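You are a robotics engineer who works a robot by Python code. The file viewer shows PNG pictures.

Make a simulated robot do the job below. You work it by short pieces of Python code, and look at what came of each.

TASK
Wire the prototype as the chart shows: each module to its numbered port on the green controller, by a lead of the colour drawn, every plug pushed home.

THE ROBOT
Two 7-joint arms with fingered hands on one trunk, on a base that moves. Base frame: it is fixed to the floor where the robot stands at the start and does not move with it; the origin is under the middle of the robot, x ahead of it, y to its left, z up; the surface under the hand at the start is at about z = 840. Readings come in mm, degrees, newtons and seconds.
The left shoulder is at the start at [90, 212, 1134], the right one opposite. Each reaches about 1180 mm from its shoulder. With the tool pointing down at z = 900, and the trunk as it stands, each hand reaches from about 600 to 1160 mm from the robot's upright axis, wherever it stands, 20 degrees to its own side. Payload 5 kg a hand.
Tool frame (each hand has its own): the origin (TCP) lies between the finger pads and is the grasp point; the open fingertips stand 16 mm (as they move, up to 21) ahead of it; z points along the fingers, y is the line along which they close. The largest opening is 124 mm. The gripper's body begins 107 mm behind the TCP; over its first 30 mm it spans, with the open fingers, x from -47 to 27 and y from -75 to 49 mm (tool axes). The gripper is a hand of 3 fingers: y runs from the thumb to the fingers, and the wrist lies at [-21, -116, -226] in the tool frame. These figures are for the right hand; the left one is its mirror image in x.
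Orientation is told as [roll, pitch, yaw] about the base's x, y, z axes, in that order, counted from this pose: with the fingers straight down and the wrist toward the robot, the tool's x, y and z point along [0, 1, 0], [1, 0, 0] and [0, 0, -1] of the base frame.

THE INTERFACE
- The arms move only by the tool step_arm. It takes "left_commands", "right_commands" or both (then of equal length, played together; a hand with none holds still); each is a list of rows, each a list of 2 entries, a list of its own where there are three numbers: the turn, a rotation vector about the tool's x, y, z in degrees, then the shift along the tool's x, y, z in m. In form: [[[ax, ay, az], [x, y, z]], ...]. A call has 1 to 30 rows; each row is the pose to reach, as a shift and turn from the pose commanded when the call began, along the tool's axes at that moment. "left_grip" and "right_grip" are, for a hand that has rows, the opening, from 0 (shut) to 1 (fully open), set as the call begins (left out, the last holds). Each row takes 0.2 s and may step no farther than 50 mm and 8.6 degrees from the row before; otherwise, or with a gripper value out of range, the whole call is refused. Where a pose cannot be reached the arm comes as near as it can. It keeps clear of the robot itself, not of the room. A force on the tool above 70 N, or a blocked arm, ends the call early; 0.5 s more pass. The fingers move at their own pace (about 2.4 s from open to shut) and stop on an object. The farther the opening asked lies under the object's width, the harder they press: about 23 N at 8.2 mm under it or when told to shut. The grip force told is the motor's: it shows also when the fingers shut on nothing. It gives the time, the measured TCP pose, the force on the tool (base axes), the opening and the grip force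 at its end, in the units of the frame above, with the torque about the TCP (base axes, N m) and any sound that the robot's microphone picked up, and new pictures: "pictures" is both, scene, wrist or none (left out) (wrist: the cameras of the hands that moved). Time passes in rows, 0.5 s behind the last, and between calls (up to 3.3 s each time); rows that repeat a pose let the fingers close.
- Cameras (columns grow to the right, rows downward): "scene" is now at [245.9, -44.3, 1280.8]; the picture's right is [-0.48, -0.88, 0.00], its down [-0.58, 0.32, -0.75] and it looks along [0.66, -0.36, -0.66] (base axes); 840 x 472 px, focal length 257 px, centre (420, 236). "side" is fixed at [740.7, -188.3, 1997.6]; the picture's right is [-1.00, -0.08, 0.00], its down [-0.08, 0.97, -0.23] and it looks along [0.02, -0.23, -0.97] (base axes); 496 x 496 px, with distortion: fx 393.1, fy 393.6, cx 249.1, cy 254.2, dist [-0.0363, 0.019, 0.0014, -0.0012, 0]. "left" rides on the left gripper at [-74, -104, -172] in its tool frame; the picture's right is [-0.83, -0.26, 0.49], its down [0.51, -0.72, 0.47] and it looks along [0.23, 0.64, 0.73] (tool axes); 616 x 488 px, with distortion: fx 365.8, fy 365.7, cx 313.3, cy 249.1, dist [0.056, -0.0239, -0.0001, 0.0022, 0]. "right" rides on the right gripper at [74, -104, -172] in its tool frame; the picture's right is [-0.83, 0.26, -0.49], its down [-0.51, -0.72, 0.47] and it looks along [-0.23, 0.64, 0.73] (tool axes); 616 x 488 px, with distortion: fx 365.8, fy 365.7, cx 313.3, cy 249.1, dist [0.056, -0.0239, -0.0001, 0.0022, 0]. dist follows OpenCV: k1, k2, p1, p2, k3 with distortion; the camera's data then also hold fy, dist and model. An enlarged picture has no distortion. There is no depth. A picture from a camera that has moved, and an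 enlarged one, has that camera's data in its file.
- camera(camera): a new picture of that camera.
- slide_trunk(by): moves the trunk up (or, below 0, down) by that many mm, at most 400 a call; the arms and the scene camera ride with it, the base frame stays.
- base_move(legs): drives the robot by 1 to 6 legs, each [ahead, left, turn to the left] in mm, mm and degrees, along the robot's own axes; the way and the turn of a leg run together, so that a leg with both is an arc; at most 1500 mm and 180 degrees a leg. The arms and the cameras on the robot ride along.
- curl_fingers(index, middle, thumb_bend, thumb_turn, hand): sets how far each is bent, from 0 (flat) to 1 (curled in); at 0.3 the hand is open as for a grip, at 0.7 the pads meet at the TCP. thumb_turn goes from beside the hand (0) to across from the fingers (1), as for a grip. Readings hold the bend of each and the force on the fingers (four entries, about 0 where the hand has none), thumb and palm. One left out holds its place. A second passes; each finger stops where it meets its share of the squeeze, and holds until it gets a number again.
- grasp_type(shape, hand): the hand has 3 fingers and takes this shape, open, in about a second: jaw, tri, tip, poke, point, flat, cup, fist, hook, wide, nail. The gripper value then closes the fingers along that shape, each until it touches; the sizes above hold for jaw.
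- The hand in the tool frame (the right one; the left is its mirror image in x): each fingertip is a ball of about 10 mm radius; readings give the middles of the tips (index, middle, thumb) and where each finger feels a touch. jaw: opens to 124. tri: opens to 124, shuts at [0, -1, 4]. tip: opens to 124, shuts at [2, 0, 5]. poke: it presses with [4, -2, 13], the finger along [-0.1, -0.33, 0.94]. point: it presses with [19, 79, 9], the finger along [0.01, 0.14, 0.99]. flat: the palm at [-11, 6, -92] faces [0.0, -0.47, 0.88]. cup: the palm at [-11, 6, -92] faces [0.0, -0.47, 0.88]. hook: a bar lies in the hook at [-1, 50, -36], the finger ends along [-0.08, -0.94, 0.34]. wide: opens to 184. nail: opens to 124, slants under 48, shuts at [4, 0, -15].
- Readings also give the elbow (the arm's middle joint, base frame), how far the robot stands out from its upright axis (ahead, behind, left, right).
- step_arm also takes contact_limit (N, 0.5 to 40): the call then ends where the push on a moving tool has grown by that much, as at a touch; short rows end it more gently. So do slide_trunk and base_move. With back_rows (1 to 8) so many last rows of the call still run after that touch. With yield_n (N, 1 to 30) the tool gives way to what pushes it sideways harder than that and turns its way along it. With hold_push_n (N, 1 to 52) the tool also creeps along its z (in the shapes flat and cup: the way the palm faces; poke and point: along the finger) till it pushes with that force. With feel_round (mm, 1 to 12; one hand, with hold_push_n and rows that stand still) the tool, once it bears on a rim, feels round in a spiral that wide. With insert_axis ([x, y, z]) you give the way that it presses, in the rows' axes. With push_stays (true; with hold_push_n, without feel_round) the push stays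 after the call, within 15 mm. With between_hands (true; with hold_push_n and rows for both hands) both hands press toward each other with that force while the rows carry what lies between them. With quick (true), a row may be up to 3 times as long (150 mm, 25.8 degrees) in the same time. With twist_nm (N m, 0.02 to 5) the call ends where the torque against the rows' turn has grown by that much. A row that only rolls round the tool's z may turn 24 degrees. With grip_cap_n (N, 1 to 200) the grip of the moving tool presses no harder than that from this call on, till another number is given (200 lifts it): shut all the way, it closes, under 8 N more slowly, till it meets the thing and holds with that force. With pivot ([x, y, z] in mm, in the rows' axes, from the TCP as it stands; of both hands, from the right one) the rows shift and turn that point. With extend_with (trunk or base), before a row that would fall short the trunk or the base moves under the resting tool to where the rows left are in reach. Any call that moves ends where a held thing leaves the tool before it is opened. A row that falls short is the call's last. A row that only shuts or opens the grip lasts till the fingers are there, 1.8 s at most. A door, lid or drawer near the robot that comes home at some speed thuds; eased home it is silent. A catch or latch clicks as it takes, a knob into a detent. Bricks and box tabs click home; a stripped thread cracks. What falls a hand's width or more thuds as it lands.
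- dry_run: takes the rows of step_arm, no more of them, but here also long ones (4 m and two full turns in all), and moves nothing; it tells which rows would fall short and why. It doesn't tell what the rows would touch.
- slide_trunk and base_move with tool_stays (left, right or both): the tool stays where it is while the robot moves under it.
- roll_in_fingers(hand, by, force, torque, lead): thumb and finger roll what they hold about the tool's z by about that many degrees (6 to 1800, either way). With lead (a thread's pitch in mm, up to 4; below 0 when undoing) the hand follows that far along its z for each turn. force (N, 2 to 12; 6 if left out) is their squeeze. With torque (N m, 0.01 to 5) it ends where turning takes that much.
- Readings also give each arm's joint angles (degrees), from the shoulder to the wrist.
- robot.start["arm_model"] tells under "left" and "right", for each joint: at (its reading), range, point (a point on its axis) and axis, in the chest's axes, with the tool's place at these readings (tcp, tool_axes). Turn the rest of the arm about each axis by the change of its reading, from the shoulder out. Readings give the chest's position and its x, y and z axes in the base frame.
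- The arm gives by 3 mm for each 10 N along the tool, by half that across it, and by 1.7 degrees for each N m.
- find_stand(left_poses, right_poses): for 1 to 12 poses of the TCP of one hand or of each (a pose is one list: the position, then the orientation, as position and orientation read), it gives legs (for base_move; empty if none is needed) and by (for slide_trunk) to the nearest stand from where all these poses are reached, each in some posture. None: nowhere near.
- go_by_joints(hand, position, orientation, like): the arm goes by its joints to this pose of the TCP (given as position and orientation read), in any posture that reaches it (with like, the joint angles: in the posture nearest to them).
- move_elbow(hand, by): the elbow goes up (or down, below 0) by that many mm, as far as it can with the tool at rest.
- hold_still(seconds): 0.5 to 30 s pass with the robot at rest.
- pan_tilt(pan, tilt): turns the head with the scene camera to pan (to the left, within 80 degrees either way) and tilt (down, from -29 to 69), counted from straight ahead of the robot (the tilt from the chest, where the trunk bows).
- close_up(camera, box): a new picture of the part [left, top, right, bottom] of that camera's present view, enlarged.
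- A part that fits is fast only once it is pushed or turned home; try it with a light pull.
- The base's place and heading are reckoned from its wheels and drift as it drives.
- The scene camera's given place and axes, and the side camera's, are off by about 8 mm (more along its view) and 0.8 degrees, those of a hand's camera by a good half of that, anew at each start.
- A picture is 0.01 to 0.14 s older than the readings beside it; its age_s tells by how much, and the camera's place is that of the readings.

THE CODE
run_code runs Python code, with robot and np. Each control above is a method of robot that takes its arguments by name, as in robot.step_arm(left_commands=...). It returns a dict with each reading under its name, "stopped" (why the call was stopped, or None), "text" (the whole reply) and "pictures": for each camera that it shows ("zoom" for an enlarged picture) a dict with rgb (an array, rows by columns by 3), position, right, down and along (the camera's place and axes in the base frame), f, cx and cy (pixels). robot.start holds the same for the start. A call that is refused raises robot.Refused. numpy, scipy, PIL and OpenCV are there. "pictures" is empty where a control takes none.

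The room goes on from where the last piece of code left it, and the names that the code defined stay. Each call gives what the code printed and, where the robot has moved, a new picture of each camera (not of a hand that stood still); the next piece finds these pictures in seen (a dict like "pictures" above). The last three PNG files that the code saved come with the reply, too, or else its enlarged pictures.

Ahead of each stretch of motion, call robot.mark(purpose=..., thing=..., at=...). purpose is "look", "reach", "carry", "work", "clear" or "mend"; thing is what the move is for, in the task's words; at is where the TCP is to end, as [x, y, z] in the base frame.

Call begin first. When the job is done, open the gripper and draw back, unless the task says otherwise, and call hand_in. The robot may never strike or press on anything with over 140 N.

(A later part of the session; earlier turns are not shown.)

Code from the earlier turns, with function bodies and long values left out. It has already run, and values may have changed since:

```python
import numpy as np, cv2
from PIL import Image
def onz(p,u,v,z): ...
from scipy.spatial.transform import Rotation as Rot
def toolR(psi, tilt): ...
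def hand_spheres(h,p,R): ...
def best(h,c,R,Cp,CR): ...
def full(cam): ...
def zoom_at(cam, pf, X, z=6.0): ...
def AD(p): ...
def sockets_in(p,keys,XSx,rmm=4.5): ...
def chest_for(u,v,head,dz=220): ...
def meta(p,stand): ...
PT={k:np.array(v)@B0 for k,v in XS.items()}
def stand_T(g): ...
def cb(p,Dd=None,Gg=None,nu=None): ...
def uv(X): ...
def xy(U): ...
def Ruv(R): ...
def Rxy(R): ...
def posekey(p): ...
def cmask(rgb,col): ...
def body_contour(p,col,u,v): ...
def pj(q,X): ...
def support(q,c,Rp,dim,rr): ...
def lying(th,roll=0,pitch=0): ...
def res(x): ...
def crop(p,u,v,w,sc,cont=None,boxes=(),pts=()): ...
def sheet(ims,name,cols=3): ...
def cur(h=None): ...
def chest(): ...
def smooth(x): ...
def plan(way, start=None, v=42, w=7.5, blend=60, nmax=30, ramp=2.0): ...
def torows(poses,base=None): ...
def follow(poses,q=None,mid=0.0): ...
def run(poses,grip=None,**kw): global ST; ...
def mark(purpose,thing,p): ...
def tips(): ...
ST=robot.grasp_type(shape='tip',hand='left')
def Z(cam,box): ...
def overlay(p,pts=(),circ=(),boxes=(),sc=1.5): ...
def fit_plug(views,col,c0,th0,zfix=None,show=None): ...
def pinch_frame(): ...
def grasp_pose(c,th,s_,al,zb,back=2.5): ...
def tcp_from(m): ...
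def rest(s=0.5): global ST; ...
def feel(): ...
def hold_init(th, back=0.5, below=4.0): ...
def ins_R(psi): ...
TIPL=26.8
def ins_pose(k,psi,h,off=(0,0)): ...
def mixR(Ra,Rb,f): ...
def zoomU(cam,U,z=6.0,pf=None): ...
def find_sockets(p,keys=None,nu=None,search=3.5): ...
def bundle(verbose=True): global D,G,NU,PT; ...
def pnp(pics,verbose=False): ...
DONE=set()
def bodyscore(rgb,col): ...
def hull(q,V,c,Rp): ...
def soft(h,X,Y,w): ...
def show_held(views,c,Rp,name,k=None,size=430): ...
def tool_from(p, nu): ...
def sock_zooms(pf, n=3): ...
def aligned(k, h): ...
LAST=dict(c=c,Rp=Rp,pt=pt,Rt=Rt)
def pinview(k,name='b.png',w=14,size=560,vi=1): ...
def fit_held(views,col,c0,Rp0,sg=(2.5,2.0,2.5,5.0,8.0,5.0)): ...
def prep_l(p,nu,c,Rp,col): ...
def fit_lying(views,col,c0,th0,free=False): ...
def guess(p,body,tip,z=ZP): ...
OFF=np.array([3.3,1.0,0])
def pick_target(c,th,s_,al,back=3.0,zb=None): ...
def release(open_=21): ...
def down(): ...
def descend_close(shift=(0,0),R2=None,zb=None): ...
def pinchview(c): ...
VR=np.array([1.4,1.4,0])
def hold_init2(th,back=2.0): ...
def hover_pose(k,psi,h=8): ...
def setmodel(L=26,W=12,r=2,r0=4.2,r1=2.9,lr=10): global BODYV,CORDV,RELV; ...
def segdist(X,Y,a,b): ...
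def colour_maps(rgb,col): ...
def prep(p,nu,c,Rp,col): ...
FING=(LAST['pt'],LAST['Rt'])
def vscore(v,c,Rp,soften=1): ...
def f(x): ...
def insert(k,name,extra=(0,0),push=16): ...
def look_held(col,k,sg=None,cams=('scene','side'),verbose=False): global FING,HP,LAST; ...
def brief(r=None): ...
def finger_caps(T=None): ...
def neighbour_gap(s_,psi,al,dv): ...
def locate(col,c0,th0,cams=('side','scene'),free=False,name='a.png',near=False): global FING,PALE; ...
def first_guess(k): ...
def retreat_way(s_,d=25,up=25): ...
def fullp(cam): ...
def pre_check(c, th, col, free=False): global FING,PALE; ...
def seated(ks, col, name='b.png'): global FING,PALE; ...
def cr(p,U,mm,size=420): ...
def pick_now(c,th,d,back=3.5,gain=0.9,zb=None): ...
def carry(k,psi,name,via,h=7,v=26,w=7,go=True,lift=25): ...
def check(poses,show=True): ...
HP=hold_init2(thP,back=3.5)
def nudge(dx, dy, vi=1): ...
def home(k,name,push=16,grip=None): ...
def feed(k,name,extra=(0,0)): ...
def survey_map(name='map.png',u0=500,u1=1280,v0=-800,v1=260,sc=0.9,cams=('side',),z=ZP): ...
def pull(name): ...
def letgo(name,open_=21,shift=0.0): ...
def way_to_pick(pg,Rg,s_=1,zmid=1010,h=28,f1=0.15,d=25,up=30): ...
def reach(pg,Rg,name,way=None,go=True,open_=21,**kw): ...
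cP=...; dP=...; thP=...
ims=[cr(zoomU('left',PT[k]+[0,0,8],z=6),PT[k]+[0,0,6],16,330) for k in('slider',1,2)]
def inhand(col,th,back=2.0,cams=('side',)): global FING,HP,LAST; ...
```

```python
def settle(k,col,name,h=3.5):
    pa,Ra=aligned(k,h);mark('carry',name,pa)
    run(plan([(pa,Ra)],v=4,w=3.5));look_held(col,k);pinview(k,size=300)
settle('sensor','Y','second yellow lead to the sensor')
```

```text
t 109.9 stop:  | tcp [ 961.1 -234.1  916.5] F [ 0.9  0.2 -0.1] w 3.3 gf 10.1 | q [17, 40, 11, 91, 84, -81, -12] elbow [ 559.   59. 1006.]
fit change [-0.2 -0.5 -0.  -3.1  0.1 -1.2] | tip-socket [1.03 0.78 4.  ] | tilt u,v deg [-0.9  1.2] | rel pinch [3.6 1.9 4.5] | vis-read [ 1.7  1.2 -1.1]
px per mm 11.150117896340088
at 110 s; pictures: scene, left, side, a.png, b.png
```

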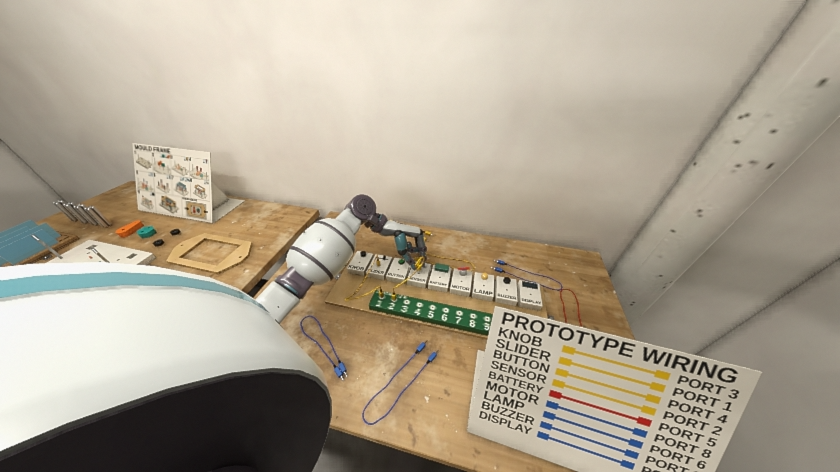

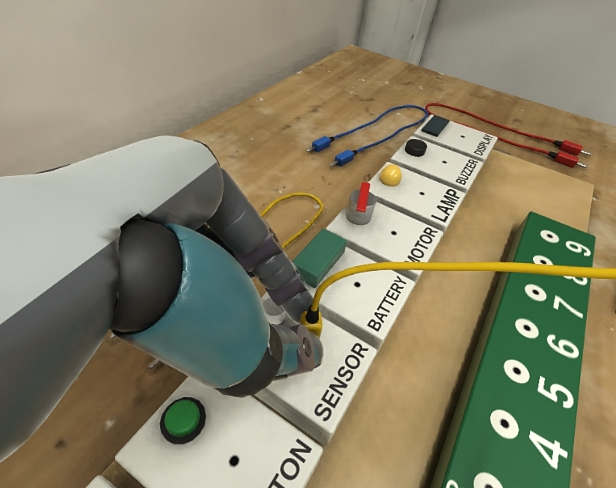

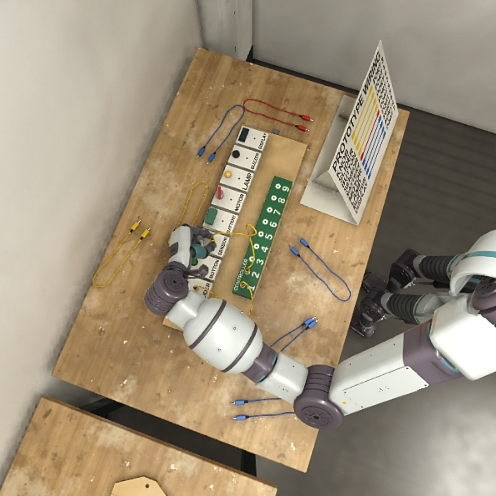

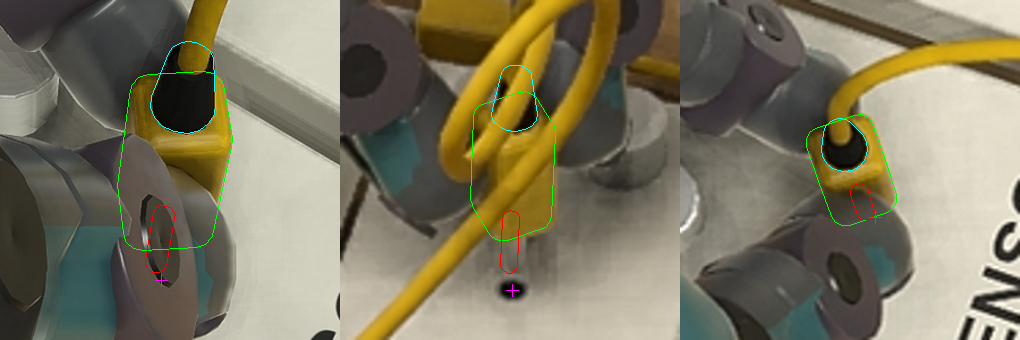

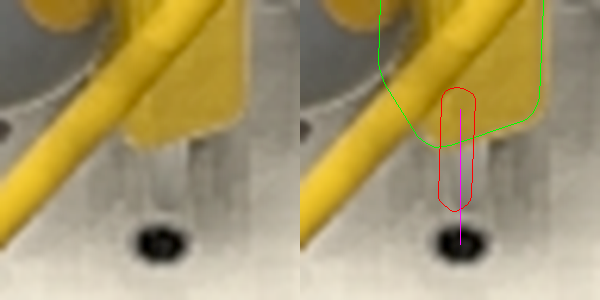

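```python
def home(k,name,push=18,lean=1.5,rows=8):
    p,R=cur();T=tips();e=R@(HP[0]-(T[0]+T[2])/2);n=R@HP[1][:,1];e=e-n*(e@n);e[2]=0;o=lean*e/np.linalg.norm(e)
    run([(p+o*0.5,R)]+[(p+o,R)]*(rows-1),hold_push_n=push,insert_axis=down());snap='snap' in ST['text'];print('pressed',round(p[2]-cur()[0][2],1),'snap',snap);feel()
    return snap
def plug_in(k,col,name):
    if not feed(k,name): look_held(col,k);pinview(k,size=300);return False
    snap=home(k,name);tip=look_held(col,k)
    if snap and tip[2]<-12.4: pull('the plug in '+str(k));return True
    return False
nudge(0.8,0)
ok=plug_in('sensor','Y','second yellow lead into the sensor');print(ok)
```

```text
tip moved by [ 0.07 -0.79  0.  ] tilt [-0.8  0.3]
t 112.6 stop: stopped in row 9 (left hand): the force on the tool changed by as much as w | tcp [ 960.6 -232.7  912.2] F [ 0.1 -0.1  0.9] w 3.9 gf 21.5 | q [17, 40, 11, 91, 84, -80, -13] elbow [ 555.   58. 1004.]
depth about 0.3
fit change [ 1.1  1.2 -0.9 10.4 -1.4 10.8] | tip-socket [ 4.2  -3.89 -0.46] | tilt u,v deg [ 4.8 -8.8] | rel pinch [5.7 3.4 4.6] | vis-read [ 1.1  0.1 -0.5]
px per mm 11.099417419153928
False
at 114 s; pictures: scene, left, side, a.png, b.png
```

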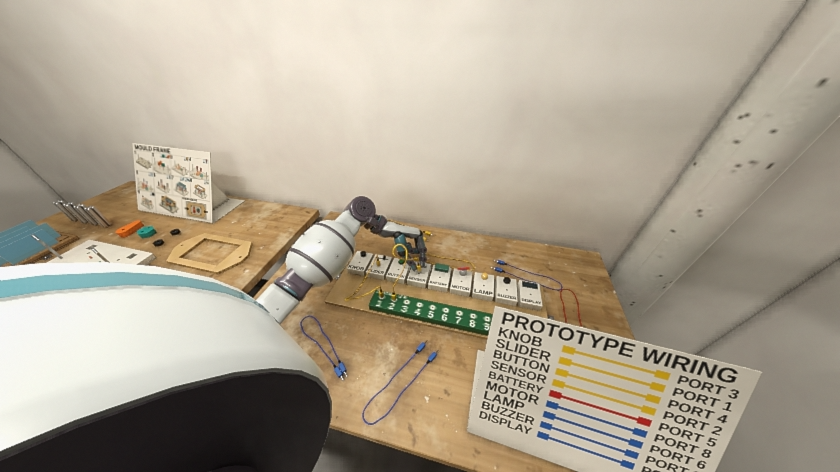

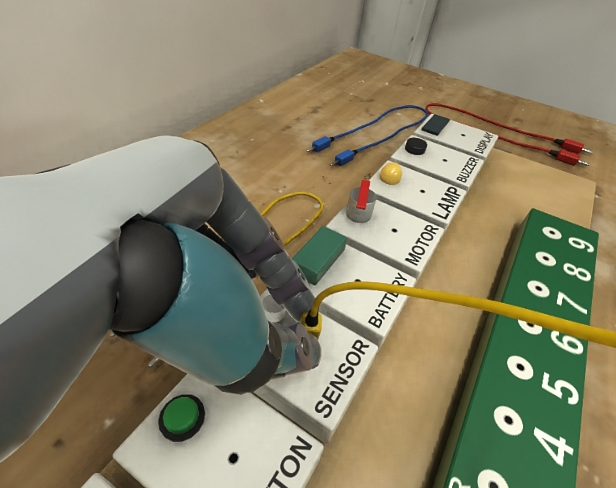

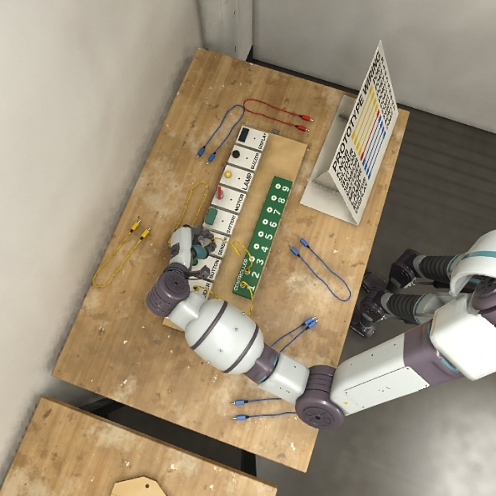

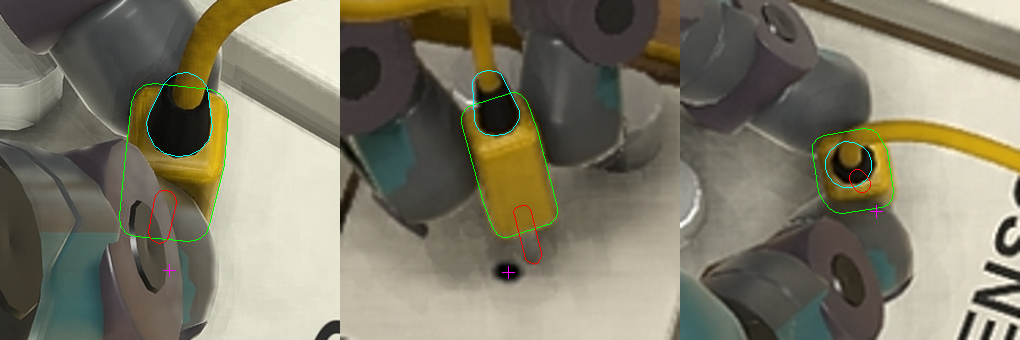

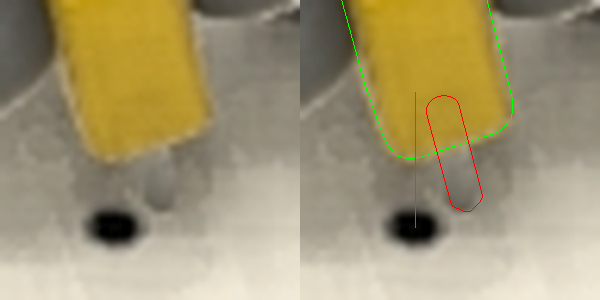

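```python
feel();nudge(-0.4,0)
p,R=cur();pa,Ra=aligned('sensor',3.0);mark('mend','second yellow lead to the sensor',pa)
run(plan([(p+[0,0,4],mixR(R,Ra,0.15)),(pa+[0,0,0.5],mixR(R,Ra,0.9)),(pa,Ra)],v=3,w=3.5,blend=6));feel();look_held('Y','sensor');pinview('sensor',size=300)
```

```text
tips [[-2.6, 11.1, 4.9], [12.2, -3.2, -71.1], [5.3, -12.6, 2.5]] z [np.float64(909.9), np.float64(906.9)] forces [22.0, 0.1, 0.0, 0.0, 22.4, 0.0] touch [[-1.2, 6.1, 4.9], None, [3.2, -4.9, 3.9]]
tip moved by [-0.06  0.43  0.  ] tilt [ 4.8 -8.3]
t 115.8 stop:  | tcp [ 959.  -234.2  914.4] F [ 0.1  0.7 -0.6] w 2.6 gf 10.5 | q [20, 43, 6, 92, 79, -84, -6] elbow [ 576.   64. 1024.]
tips [[-3.3, 12.0, 5.8], [12.2, -3.3, -71.3], [2.9, -13.7, 3.8]] z [np.float64(909.7), np.float64(911.6)] forces [11.8, 0.1, 0.1, 0.0, 11.9, 0.1] touch [[-3.2, 5.5, 4.7], None, [-0.5, -6.2, 4.4]]
fit change [-1.1  0.3  1.7 -5.8  0.3 -5.3] | tip-socket [-2.27  1.39  2.77] | tilt u,v deg [-2.   4.2] | rel pinch [4.2 3.1 4.9] | vis-read [1.5 0.6 0.3]
px per mm 10.72368364491133
at 116 s; pictures: scene, left, side, a.png, b.png
```

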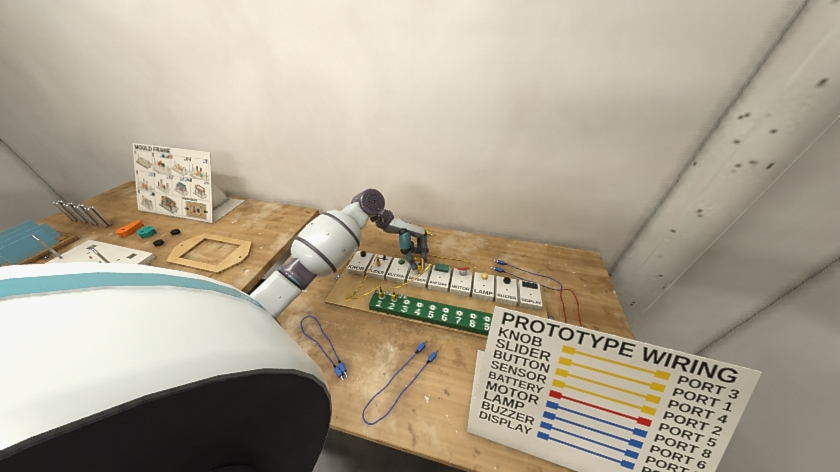

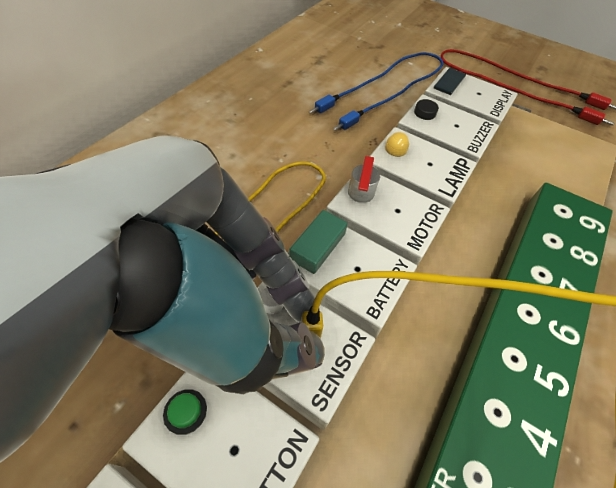

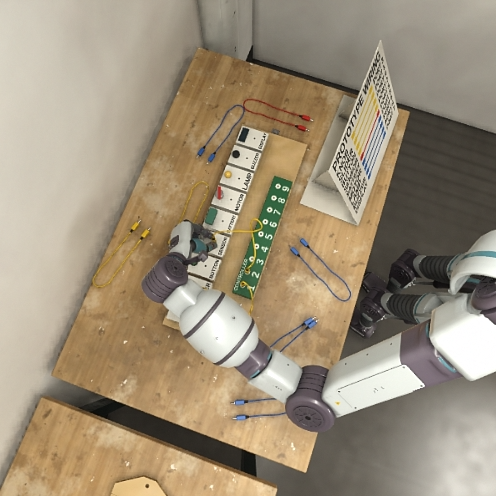

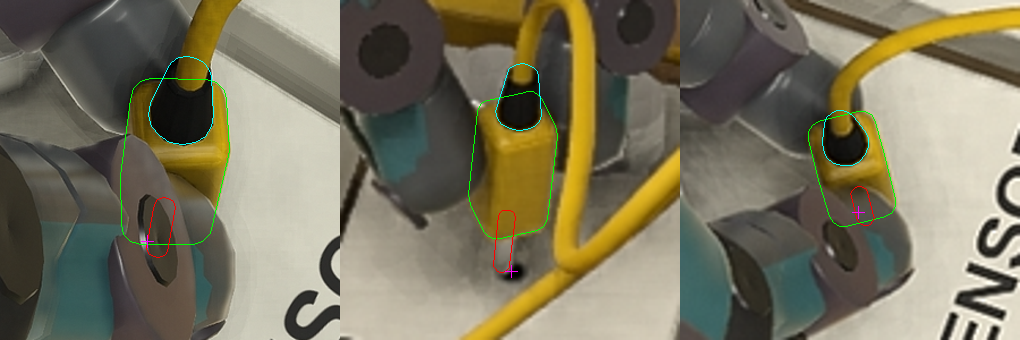

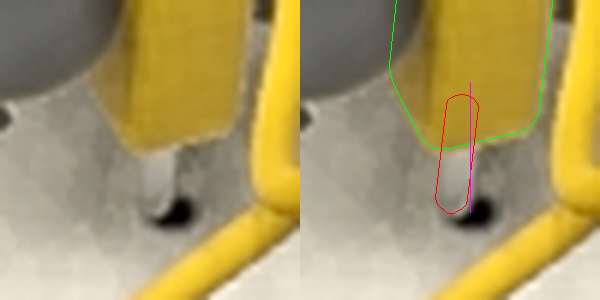

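```python
def feed(k,name,extra=(0,0),cap=None):
    h0=(LAST['c']+TIPL*LAST['Rp'][:,0]-PT[k])[2]
    p,R=cur();pa,Ra=aligned(k,h0);pa=pa+[extra[0],extra[1],0];dz0=pa[2]
    lat=np.linalg.norm(pa-p);ang=np.degrees(Rot.from_matrix(R.T@Ra).magnitude());n=int(max(2,np.ceil(lat/2.5),np.ceil(ang/2.0),np.ceil((h0-2.5)/3)))
    top=min(h0,2.5);ps=[]
    for i in range(1,n+1): f=i/n;ps.append((p+(pa-p)*min(1,f*1.3)+[0,0,(top-h0)*f],mixR(R,Ra,min(1,f*1.3))))
    ps+=[(pa+[0,0,h-h0],Ra) for h in np.arange(top-0.8,-11.5,-1.1)]
    mark('work',name,pa+[0,0,-13.8-h0])
    gf=ST['left_finger_force'];cap=cap or (round(gf,1) if gf<18 else None)
    run(ps,contact_limit=4,**({'grip_cap_n':cap} if cap else {}));depth=dz0-cur()[0][2]-h0;print('depth about',round(depth,1));return depth>4.5
def home(k,name,push=18,lean=1.5,rows=8):
    p,R=cur();T=tips();e=R@(HP[0]-(T[0]+T[2])/2);n=R@HP[1][:,1];e=e-n*(e@n);e[2]=0;o=lean*e/np.linalg.norm(e)
    run([(p+o*0.5,R)]+[(p+o,R)]*(rows-1),hold_push_n=push,insert_axis=down(),grip_cap_n=200);snap='snap' in ST['text'];print('pressed',round(p[2]-cur()[0][2],1),'snap',snap);feel()
    return snap
nudge(0.5,0.3)
ok=plug_in('sensor','Y','second yellow lead into the sensor');print(ok)
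```

```text
tip moved by [-0.07 -0.52  0.  ] tilt [-2.1  3.6]
t 118.8 stop: stopped in row 13 (left hand): the force on the tool changed by as much as  | tcp [ 959.5 -234.1  906.9] F [-1.2 -0.4 -0.3] w 1.4 gf 10.5 | q [18, 41, 8, 91, 81, -82, -9] elbow [ 567.   62. 1015.]
depth about 4.6
t 120.7 stop:  | tcp [ 960.2 -234.1  896.1] F [-1.3 -1.3 18.3] w 3.3 gf 23.4 | q [18, 41, 7, 90, 81, -81, -10] elbow [ 567.   60. 1012.]
    heard: snap
pressed 10.8 snap True
tips [[-4.6, 11.6, 6.3], [13.1, -2.7, -71.0], [5.2, -11.0, 3.2]] z [np.float64(892.7), np.float64(891.4)] forces [29.4, 0.0, 0.1, 0.1, 28.6, 0.0] touch [[-2.4, 6.5, 4.2], None, [1.3, -4.7, 4.2]]
fit change [-2.  -0.9 -1.8 11.5 -1.2  0.5] | tip-socket [ -0.16   0.33 -13.24] | tilt u,v deg [-1.2 -0.7] | rel pinch [2.1 1.8 3.4] | vis-read [0.9 0.4 0.4]
t 122.0 stop:  | tcp [ 958.6 -235.3  900.9] F [-2.8  0.  -5.3] w 2.4 gf 22.8 | q [18, 41, 8, 91, 81, -81, -10] elbow [ 563.   60. 1014.]
rose 4.8
True
at 122 s; pictures: scene, left, side, a.png
```

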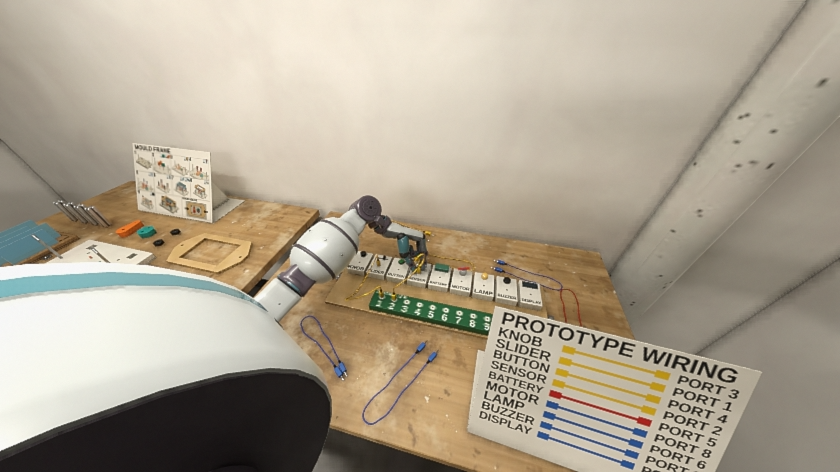

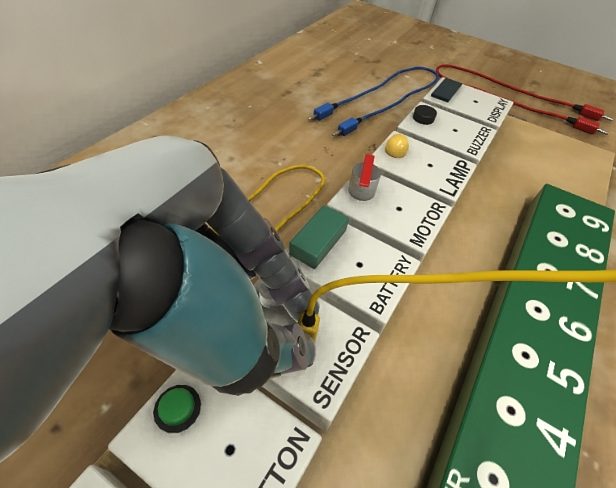

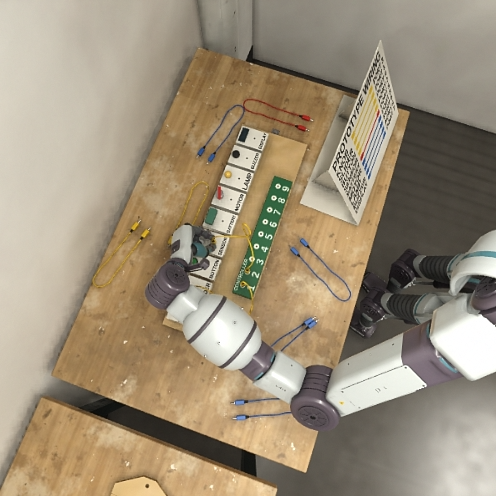

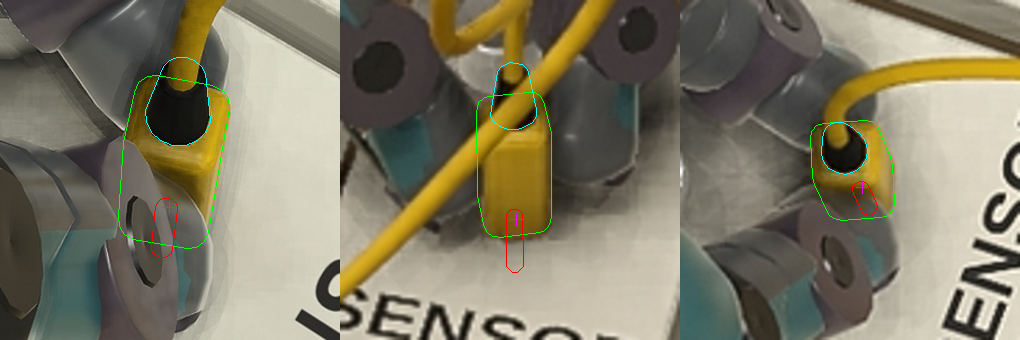

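```python
def reseat(k,col,push=11):
    p,R=cur();mark('work','seat the plug in '+str(k),p-[0,0,2])
    run([(p,R)]*4,hold_push_n=push,insert_axis=down());return look_held(col,k)
def openup(name,open_=21,shift=0.0):
    p,R=cur();mark('clear',name,p+[0,0,40])
    run([(p+[0,0,1.5]+shift*R[:,1],R),(p+[0,0,3]+shift*R[:,1],R)],grip=open_/124)
reseat('sensor','Y');DONE.add('sensor')
SEAT={}
def seated(ks,col,name='b.png'):
    global FING
    ims=[];FING=None
    for k in ks:
        c0=PT[k]+[0,0,13];views=[(a,pnp([a])) for a in(zoomU('scene',c0),zoomU('side',c0))];best=None
        for yaw in(0,30,60):
            y=np.array([np.cos(np.radians(yaw)),np.sin(np.radians(yaw)),0]);x=np.array([0,0,-1.]);Rp0=np.stack([x,y,np.cross(x,y)],1)
            c,Rp,xx,V=fit_held(views,col if isinstance(col,str) else col[k],c0,Rp0,sg=(4,0.3,0.3,30,1.5,1.5));sc=sum(vscore(v,c,Rp) for v in V)
            if best is None or sc>best[0]:best=(sc,c,Rp)
        sc,c,Rp=best;yaw=np.degrees(np.arctan2(Rp[1,1],Rp[0,1]))%90;SEAT[k]=(c,yaw)
        print(k,'gap under the body',round((c+13*Rp[:,0]-PT[k])[2],2),'tilt',np.degrees(Rp[:2,0]).round(1),'yaw',round(yaw),'score',round(sc))
        show_held(views[:1],c,Rp,name,size=240);ims.append(Image.open(name).copy())
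    sheet(ims,name,5)
a=Z('scene',[340,225,480,304]);Image.fromarray(a['rgb']).save('b.png')
```

```text
t 123.3 stop:  | tcp [ 959.2 -235.   897.4] F [-1.2  0.7  9.3] w 3.1 gf 22.5 | q [18, 41, 7, 90, 81, -81, -10] elbow [ 565.   63. 1013.]
fit change [ 0.2  0.1 -0.1 -5.7 -0.4  0.7] | tip-socket [  0.07  -0.1  -12.9 ] | tilt u,v deg [-1.2 -1.4] | rel pinch [3.  1.4 4.6] | vis-read [ 2.   1.3 -0.3]
at 123 s; pictures: scene, left, side, a.png, b.png
```

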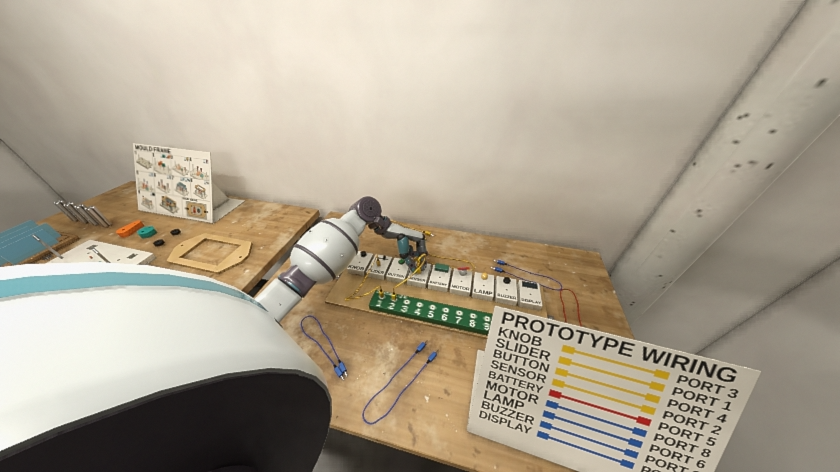

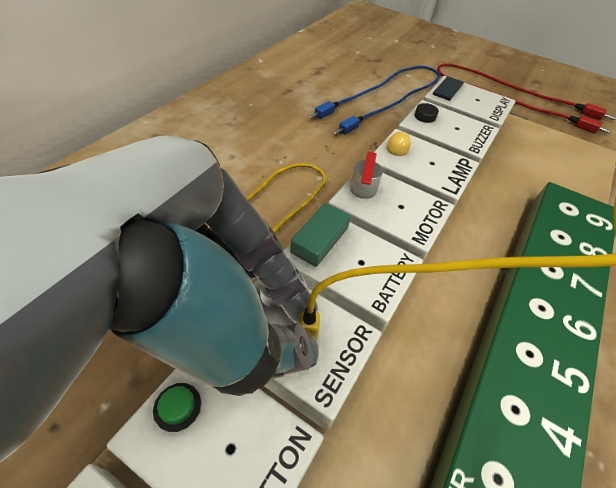

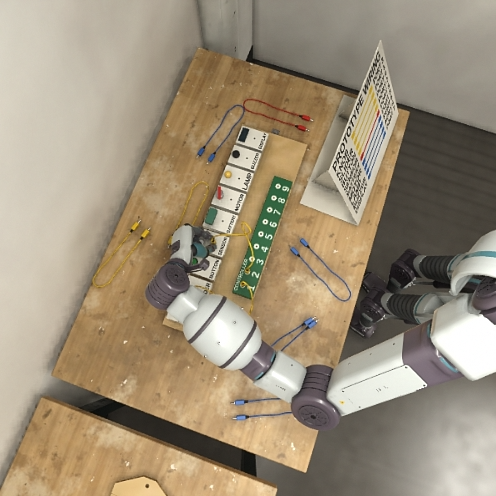

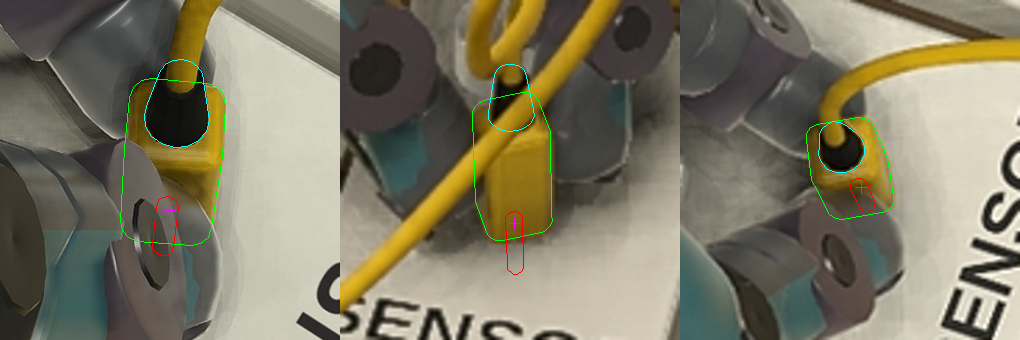

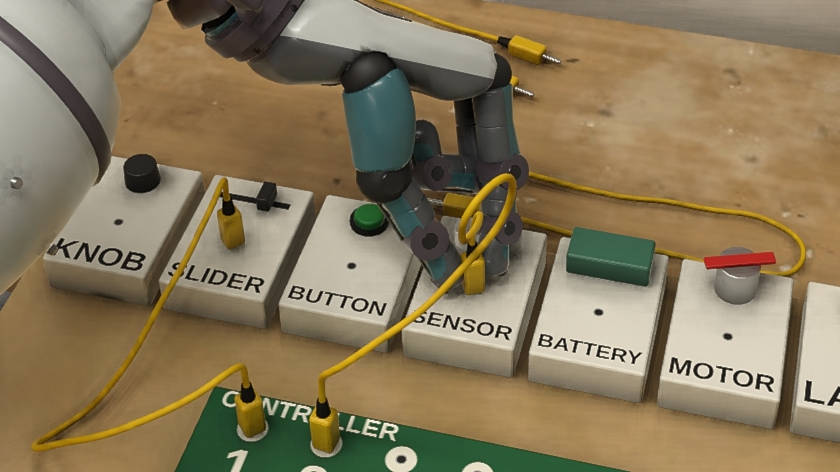

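```python
def seated(ks,col,name='b.png',cams=('scene','side')):
    global FING
    ims=[];FING=None
    for k in ks:
        c0=PT[k]+[0,0,13];views=[(a,pnp([a])) for a in[zoomU(cam,c0) for cam in cams]];best=None
        for yaw in(0,30,60):
            y=np.array([np.cos(np.radians(yaw)),np.sin(np.radians(yaw)),0]);x=np.array([0,0,-1.]);Rp0=np.stack([x,y,np.cross(x,y)],1)
            c,Rp,xx,V=fit_held(views,col if isinstance(col,str) else col[k],c0,Rp0,sg=(4,0.2,0.2,30,1.0,1.0));sc=sum(vscore(v,c,Rp) for v in V)
            if best is None or sc>best[0]:best=(sc,c,Rp)
        sc,c,Rp=best;yaw=np.degrees(np.arctan2(Rp[1,1],Rp[0,1]))%90;SEAT[k]=(c,yaw)
        print(k,'gap under the body',round((c+13*Rp[:,0]-PT[k])[2],2),'tilt',np.degrees(Rp[:2,0]).round(1),'yaw',round(yaw),'score',round(sc))
        show_held(views[:1],c,Rp,name,size=240);ims.append(Image.open(name).copy())
    sheet(ims,name,5)
seated(['slider'],'Y',cams=('scene',))
psi=SEAT['slider'][1]-90
m,Rq=pinch_frame();Rs=toolR(psi,-30)@Rq.T
g=PT['slider']+[0,0,20.5];ps_=g-OFF-Rs@m
p,R=cur();lean=np.array([np.cos(np.radians(psi+90)),np.sin(np.radians(psi+90)),0])
way=[(p-22*R[:,2]+[0,0,18],R),(p+[38,70,55],mixR(R,Rs,0.5)),(ps_+26*lean+[0,0,38],Rs),(ps_+8*lean+[0,0,10],Rs),(ps_,Rs)]
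print(psi,ps_);r=check(plan(way,v=18,w=6,blend=24,ramp=3))
if -65<psi<-25 and 'every row' in r['text']:
    openup('the plug in the sensor',23)
    mark('mend','the plug in the slider (press it fully home)',ps_)
    run(plan(way,v=18,w=6,blend=24,ramp=3));feel()
    a=Z('left',[245,265,395,384]);b=zoomU('scene',g);c_=zoomU('side',g)
    sheet([Image.fromarray(a['rgb']).resize((454,360)),cr(b,g,35,360),cr(c_,g,35,360)],'a.png')
    seated(['sensor'],'Y',cams=('scene',))
```

```text
slider gap under the body 1.52 tilt [ 0.1 -0. ] yaw 40 score 225
-50.10255501527096 [956.3  -94.13 900.16]
17 rows; model ok True margin 29 arm clr(chart,table,wall) [379.  99. 218.] hand clr [346.  11. 204.] end q [ 10.  46.  19.  86.  87. -84. -26.] elbow [ 530.  112. 1037.]
dry: every row is in reach
t 124.2 stop:  | tcp [ 959.3 -233.7  896.9] F [ 0.7 -0.4  2.2] w 8.0 gf 0.1 | q [18, 41, 7, 90, 81, -81, -10] elbow [ 565.   61. 1011.]
t 128.3 stop:  | tcp [954.9 -95.2 899.4] F [-0.1 -0.1 -0.2] w 24.9 gf 0.2 | q [10, 46, 19, 86, 87, -84, -26] elbow [ 529.  114. 1036.]
tips [[-2.0, 20.7, 4.9], [12.3, -4.8, -57.4], [-0.1, -23.6, 3.7]] z [np.float64(896.1), np.float64(896.4)] forces [0.0, 0.1, 0.0, 0.1, 0.0, 0.0] touch None
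sensor gap under the body 1.23 tilt [-0.9 -1.1] yaw 5 score 220
at 128 s; pictures: scene, left, side, a.png, b.png
```

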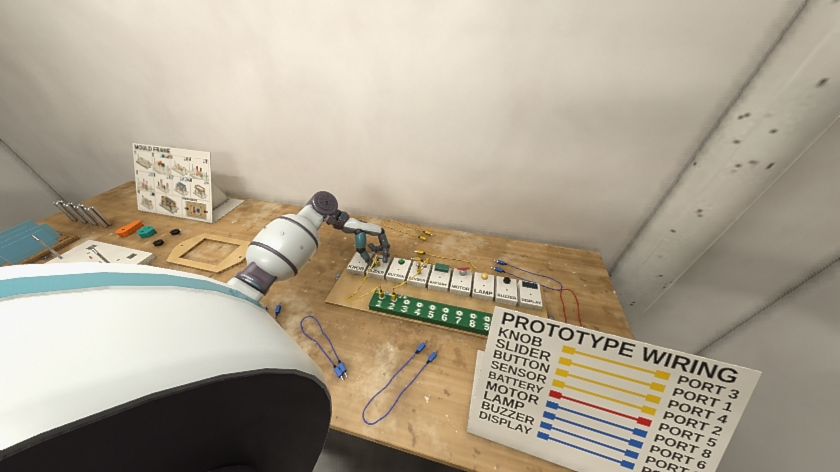

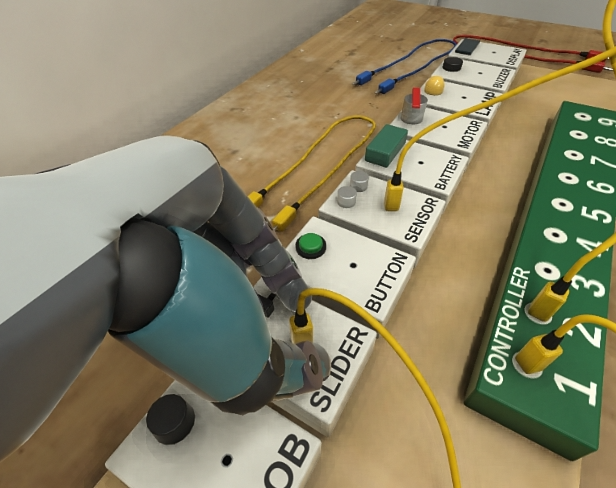

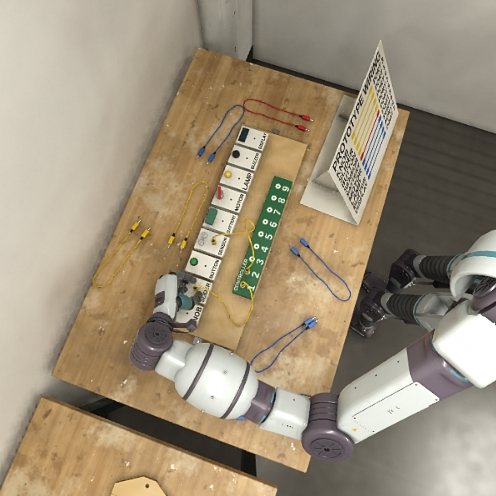

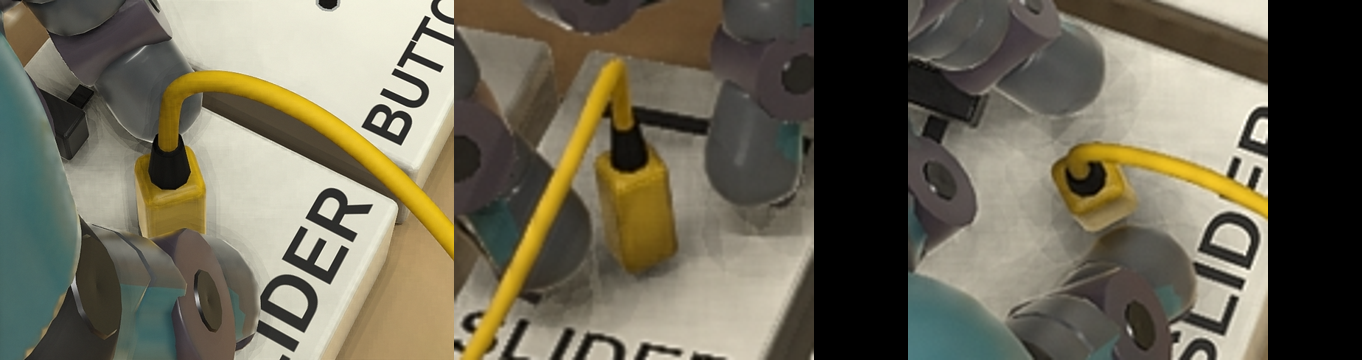

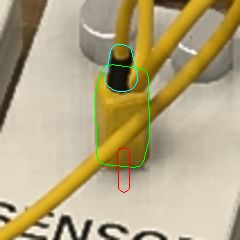

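```python
p,R=cur();n=R@Rq[:,1];o=-2.2*n+1.0*lean
run([(p+o*0.6,R),(p+o,R),(p+o,R),(p+o,R)],grip=0.0);feel()
p,R=cur();y=np.array([np.cos(np.radians(psi)),np.sin(np.radians(psi)),0]);x=np.array([0,0,-1.])
HP=(R.T@(PT['slider']+[0,0,14.5]-p-VR),R.T@np.stack([x,y,np.cross(x,y)],1))
look_held('Y','slider')
mark('mend','press the plug in the slider home',p-[0,0,2])
run([(p,R)]*7,hold_push_n=16,insert_axis=down());feel()
look_held('Y','slider')
```

```text
t 129.6 stop:  | tcp [955.2 -92.1 898.5] F [-0.9 -1.   0. ] w 11.4 gf 22.8 | q [9, 46, 20, 86, 88, -84, -26] elbow [ 529.  114. 1040.]
tips [[-3.1, 13.6, 5.0], [12.2, -5.6, -58.5], [0.6, -13.0, 3.2]] z [np.float64(895.7), np.float64(895.5)] forces [15.3, 0.1, 0.0, 0.1, 15.4, 0.0] touch [[-3.3, 6.3, 4.1], None, [-0.3, -4.7, 2.1]]
fit change [-1.3  0.   0.7  8.1  1.7  1.5] | tip-socket [  0.39   0.13 -11.47] | tilt u,v deg [2.6 0. ] | rel pinch [ 2.9  2.4 -0.1] | vis-read [ 1.   1.9 -0.4]
t 131.7 stop:  | tcp [955.  -91.  896.9] F [-0.6 -0.7 15.9] w 9.3 gf 22.7 | q [10, 46, 19, 85, 88, -83, -27] elbow [ 529.  115. 1035.]
tips [[-3.9, 11.6, 4.2], [12.7, -2.8, -71.0], [0.6, -13.0, 3.2]] z [np.float64(895.2), np.float64(893.9)] forces [23.4, 0.0, 0.0, 0.0, 24.0, 0.1] touch [[-2.4, 6.1, 4.2], None, [-1.4, -6.9, 2.8]]
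fit change [-0.1 -0.8  0.  -2.6 -2.4 -1.2] | tip-socket [ -0.08  -0.39 -13.58] | tilt u,v deg [-0.2 -0.6] | rel pinch [ 3.4  2.6 -0.5] | vis-read [ 2.5 -0.  -1. ]
at 132 s; pictures: scene, left, side, a.png
```

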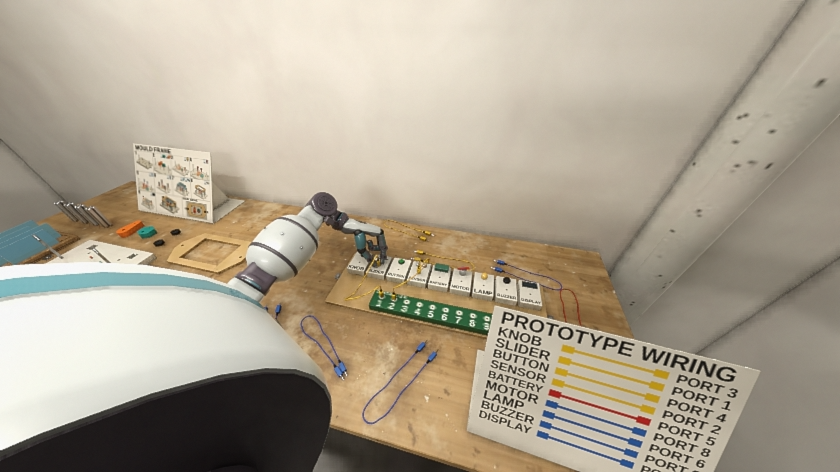

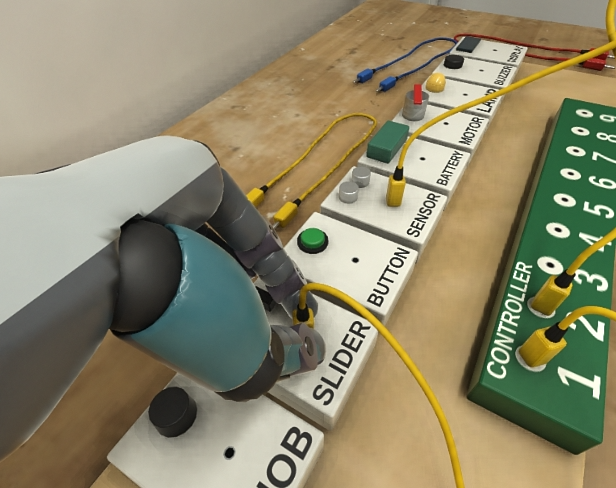

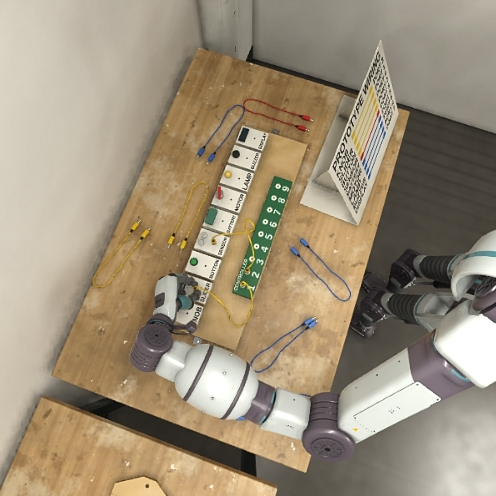

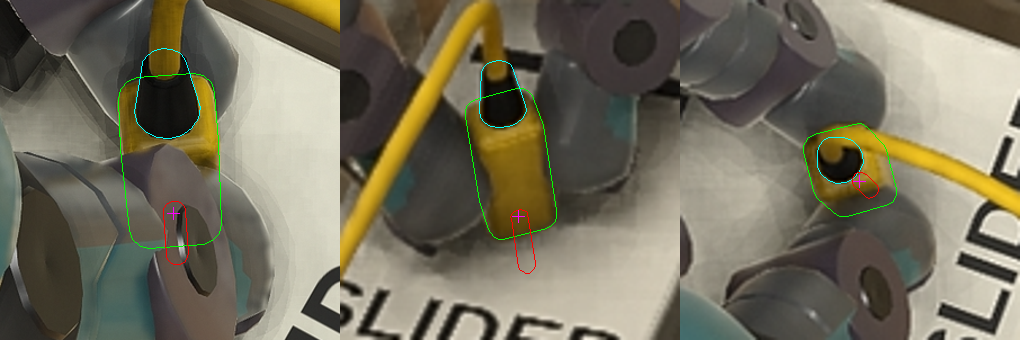

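```python
def seated(ks,col,name='b.png',cams=('scene','side')):
    global FING
    ims=[];FING=None
    nl=pnp(sock_zooms(fullp('left'))) if 'left' in cams else None
    for k in ks:
        c0=PT[k]+[0,0,13];views=[]
        for cam in cams:
            a=zoomU(cam,c0,z=5 if cam=='left' else 6);views.append((a,nl if cam=='left' else pnp([a])))
        best=None
        for yaw in(0,30,60):
            y=np.array([np.cos(np.radians(yaw)),np.sin(np.radians(yaw)),0]);x=np.array([0,0,-1.]);Rp0=np.stack([x,y,np.cross(x,y)],1)
            c,Rp,xx,V=fit_held(views,col if isinstance(col,str) else col[k],c0,Rp0,sg=(4,0.2,0.2,30,1.0,1.0));sc=sum(vscore(v,c,Rp) for v in V)
            if best is None or sc>best[0]:best=(sc,c,Rp)
        sc,c,Rp=best;yaw=np.degrees(np.arctan2(Rp[1,1],Rp[0,1]))%90;SEAT[k]=(c,yaw)
        print(k,'gap under the body',round((c+13*Rp[:,0]-PT[k])[2],2),'tilt',np.degrees(Rp[:2,0]).round(1),'yaw',round(yaw),'score',round(sc))
        show_held(views[:1],c,Rp,name,size=240);ims.append(Image.open(name).copy())
    sheet(ims,name,5)
seated(['sensor',1,2],'Y',cams=('left','scene'))
LOC={}
ims=[]
for k in('Yc1','Yc2','Yd1','Yd2'):
    LOC[k]=locate('Y',*first_guess(k),cams=('side',));ims.append(Image.open('a.png').copy())
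sheet(ims,'a.png',4)
a=Z('scene',[300,170,620,330]);Image.fromarray(a['rgb']).save('c.png')
```

```text
sensor gap under the body 0.11 tilt [-1.2 -0.1] yaw 27 score 512
1 gap under the body 0.26 tilt [0.2 0.1] yaw 45 score 557
2 gap under the body 0.22 tilt [-0.2 -0.1] yaw 83 score 554
plug at [1088.3 -211.7  845.1] th 88.1 change [-0.9  0.8  0.1 -2.2  2.4 -0.4]
plug at [1048.4 -210.9  845. ] th 88.2 change [-0.   0.8  0.  -1.1  2.4 -0.4]
plug at [1208.9 -215.8  845. ] th -106.3 change [-2.1  0.3  0.  -0.4 -1.9 -0.8]
plug at [1170.5 -204.7  845.1] th -106.4 change [-1.5  1.   0.1 -0.5 -2.3 -0.8]
at 132 s; pictures: b.png, a.png, c.png
```

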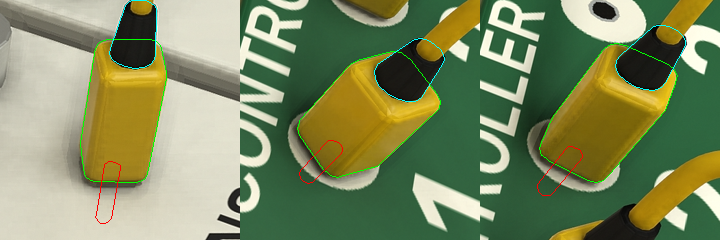

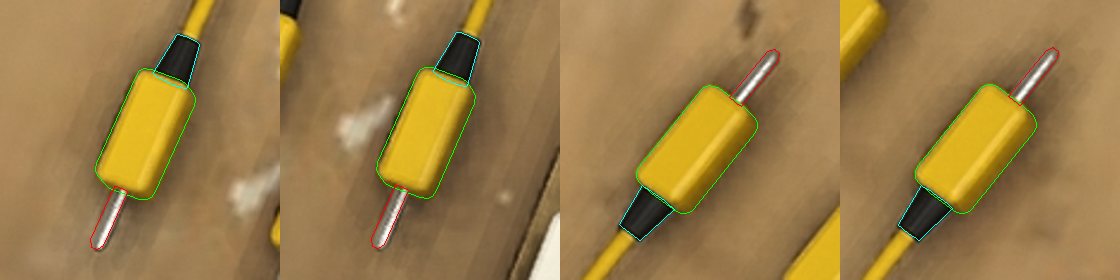

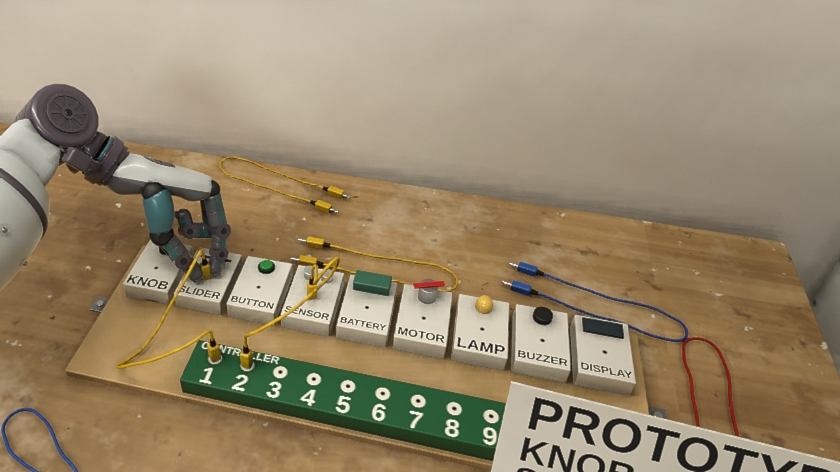

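```python
RW=Z('right',[40,190,260,300]);Image.fromarray(RW['rgb']).save('a.png')
print(cb(RW)['position'])
```

```text
[  458.71 -1014.37  1551.96]
at 132 s; pictures: a.png
```

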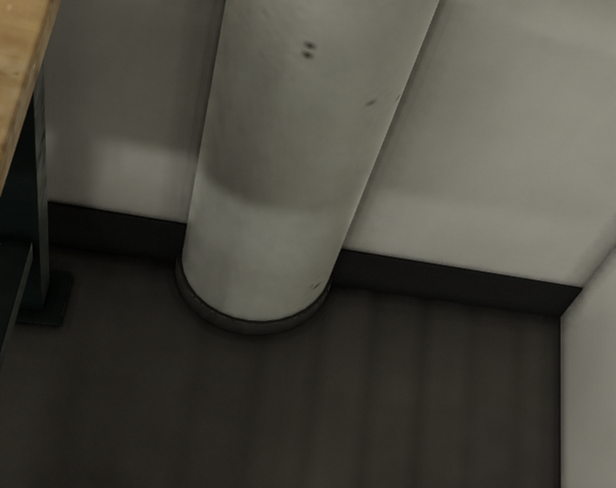

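```python
q=cb(RW);print([onz(q,*a,0).round(0) for a in[(60,246),(160,258),(350,287),(555,316)]])
print('table back edge',[onz(cb(a),*x,840).round(0) for x in[(400,186),(600,215),(770,241)]])
def hand_extent(pg,Rg):
    pts=[]
    for a_,b_,r in finger_caps():
        for x in(a_,b_): pts.append((pg+Rg@x,r))
    S,r=hand_spheres('left',pg,Rg);pts+=list(zip(S,r))
    for x in[(-31,80,-60),(37,80,-60),(-27,49,-107),(47,49,-107),(47,49,-137),(-27,49,-137)]: pts.append((pg+Rg@np.array(x,float),0))
    return pts
for k in('Yd1','Yd2'):
    for sk in(0,-15):
        pg,Rg=pick_target(LOC[k][0],LOC[k][1]+sk,-1,57);pts=hand_extent(pg+OFF,Rg)
        print(k,sk,'max u',round(max(x[0]+r for x,r in pts)),'min z',np.sort([round(x[2]-r) for x,r in pts])[:10],best('left',pg,Rg,*chest()))
```

```text
[array([1285., -841.,    0.]), array([1290., -963.,    0.]), array([ 1288., -1225.,     0.]), array([ 1291., -1560.,     0.])]
table back edge [array([1255., -312.,  840.]), array([1260., -625.,  840.]), array([1260., -867.,  840.])]
Yd1 0 max u 1305 min z [839 841 842 843 846 847 848 850 851 851] (np.float64(31.759864168132772), np.float64(294.90170949698955), np.float64(5.0538368253443195))
Yd1 -15 max u 1322 min z [839 841 842 843 846 847 848 850 851 851] (-9, 0, 0)
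Yd2 0 max u 1266 min z [839 841 842 843 846 847 848 850 851 851] (np.float64(45.394528050364066), np.float64(322.7748714888219), np.float64(5.0538368253443195))
Yd2 -15 max u 1284 min z [839 841 842 843 846 847 848 850 851 851] (-9, 0, 0)
at 132 s; pictures: none, as the robot has not moved
```

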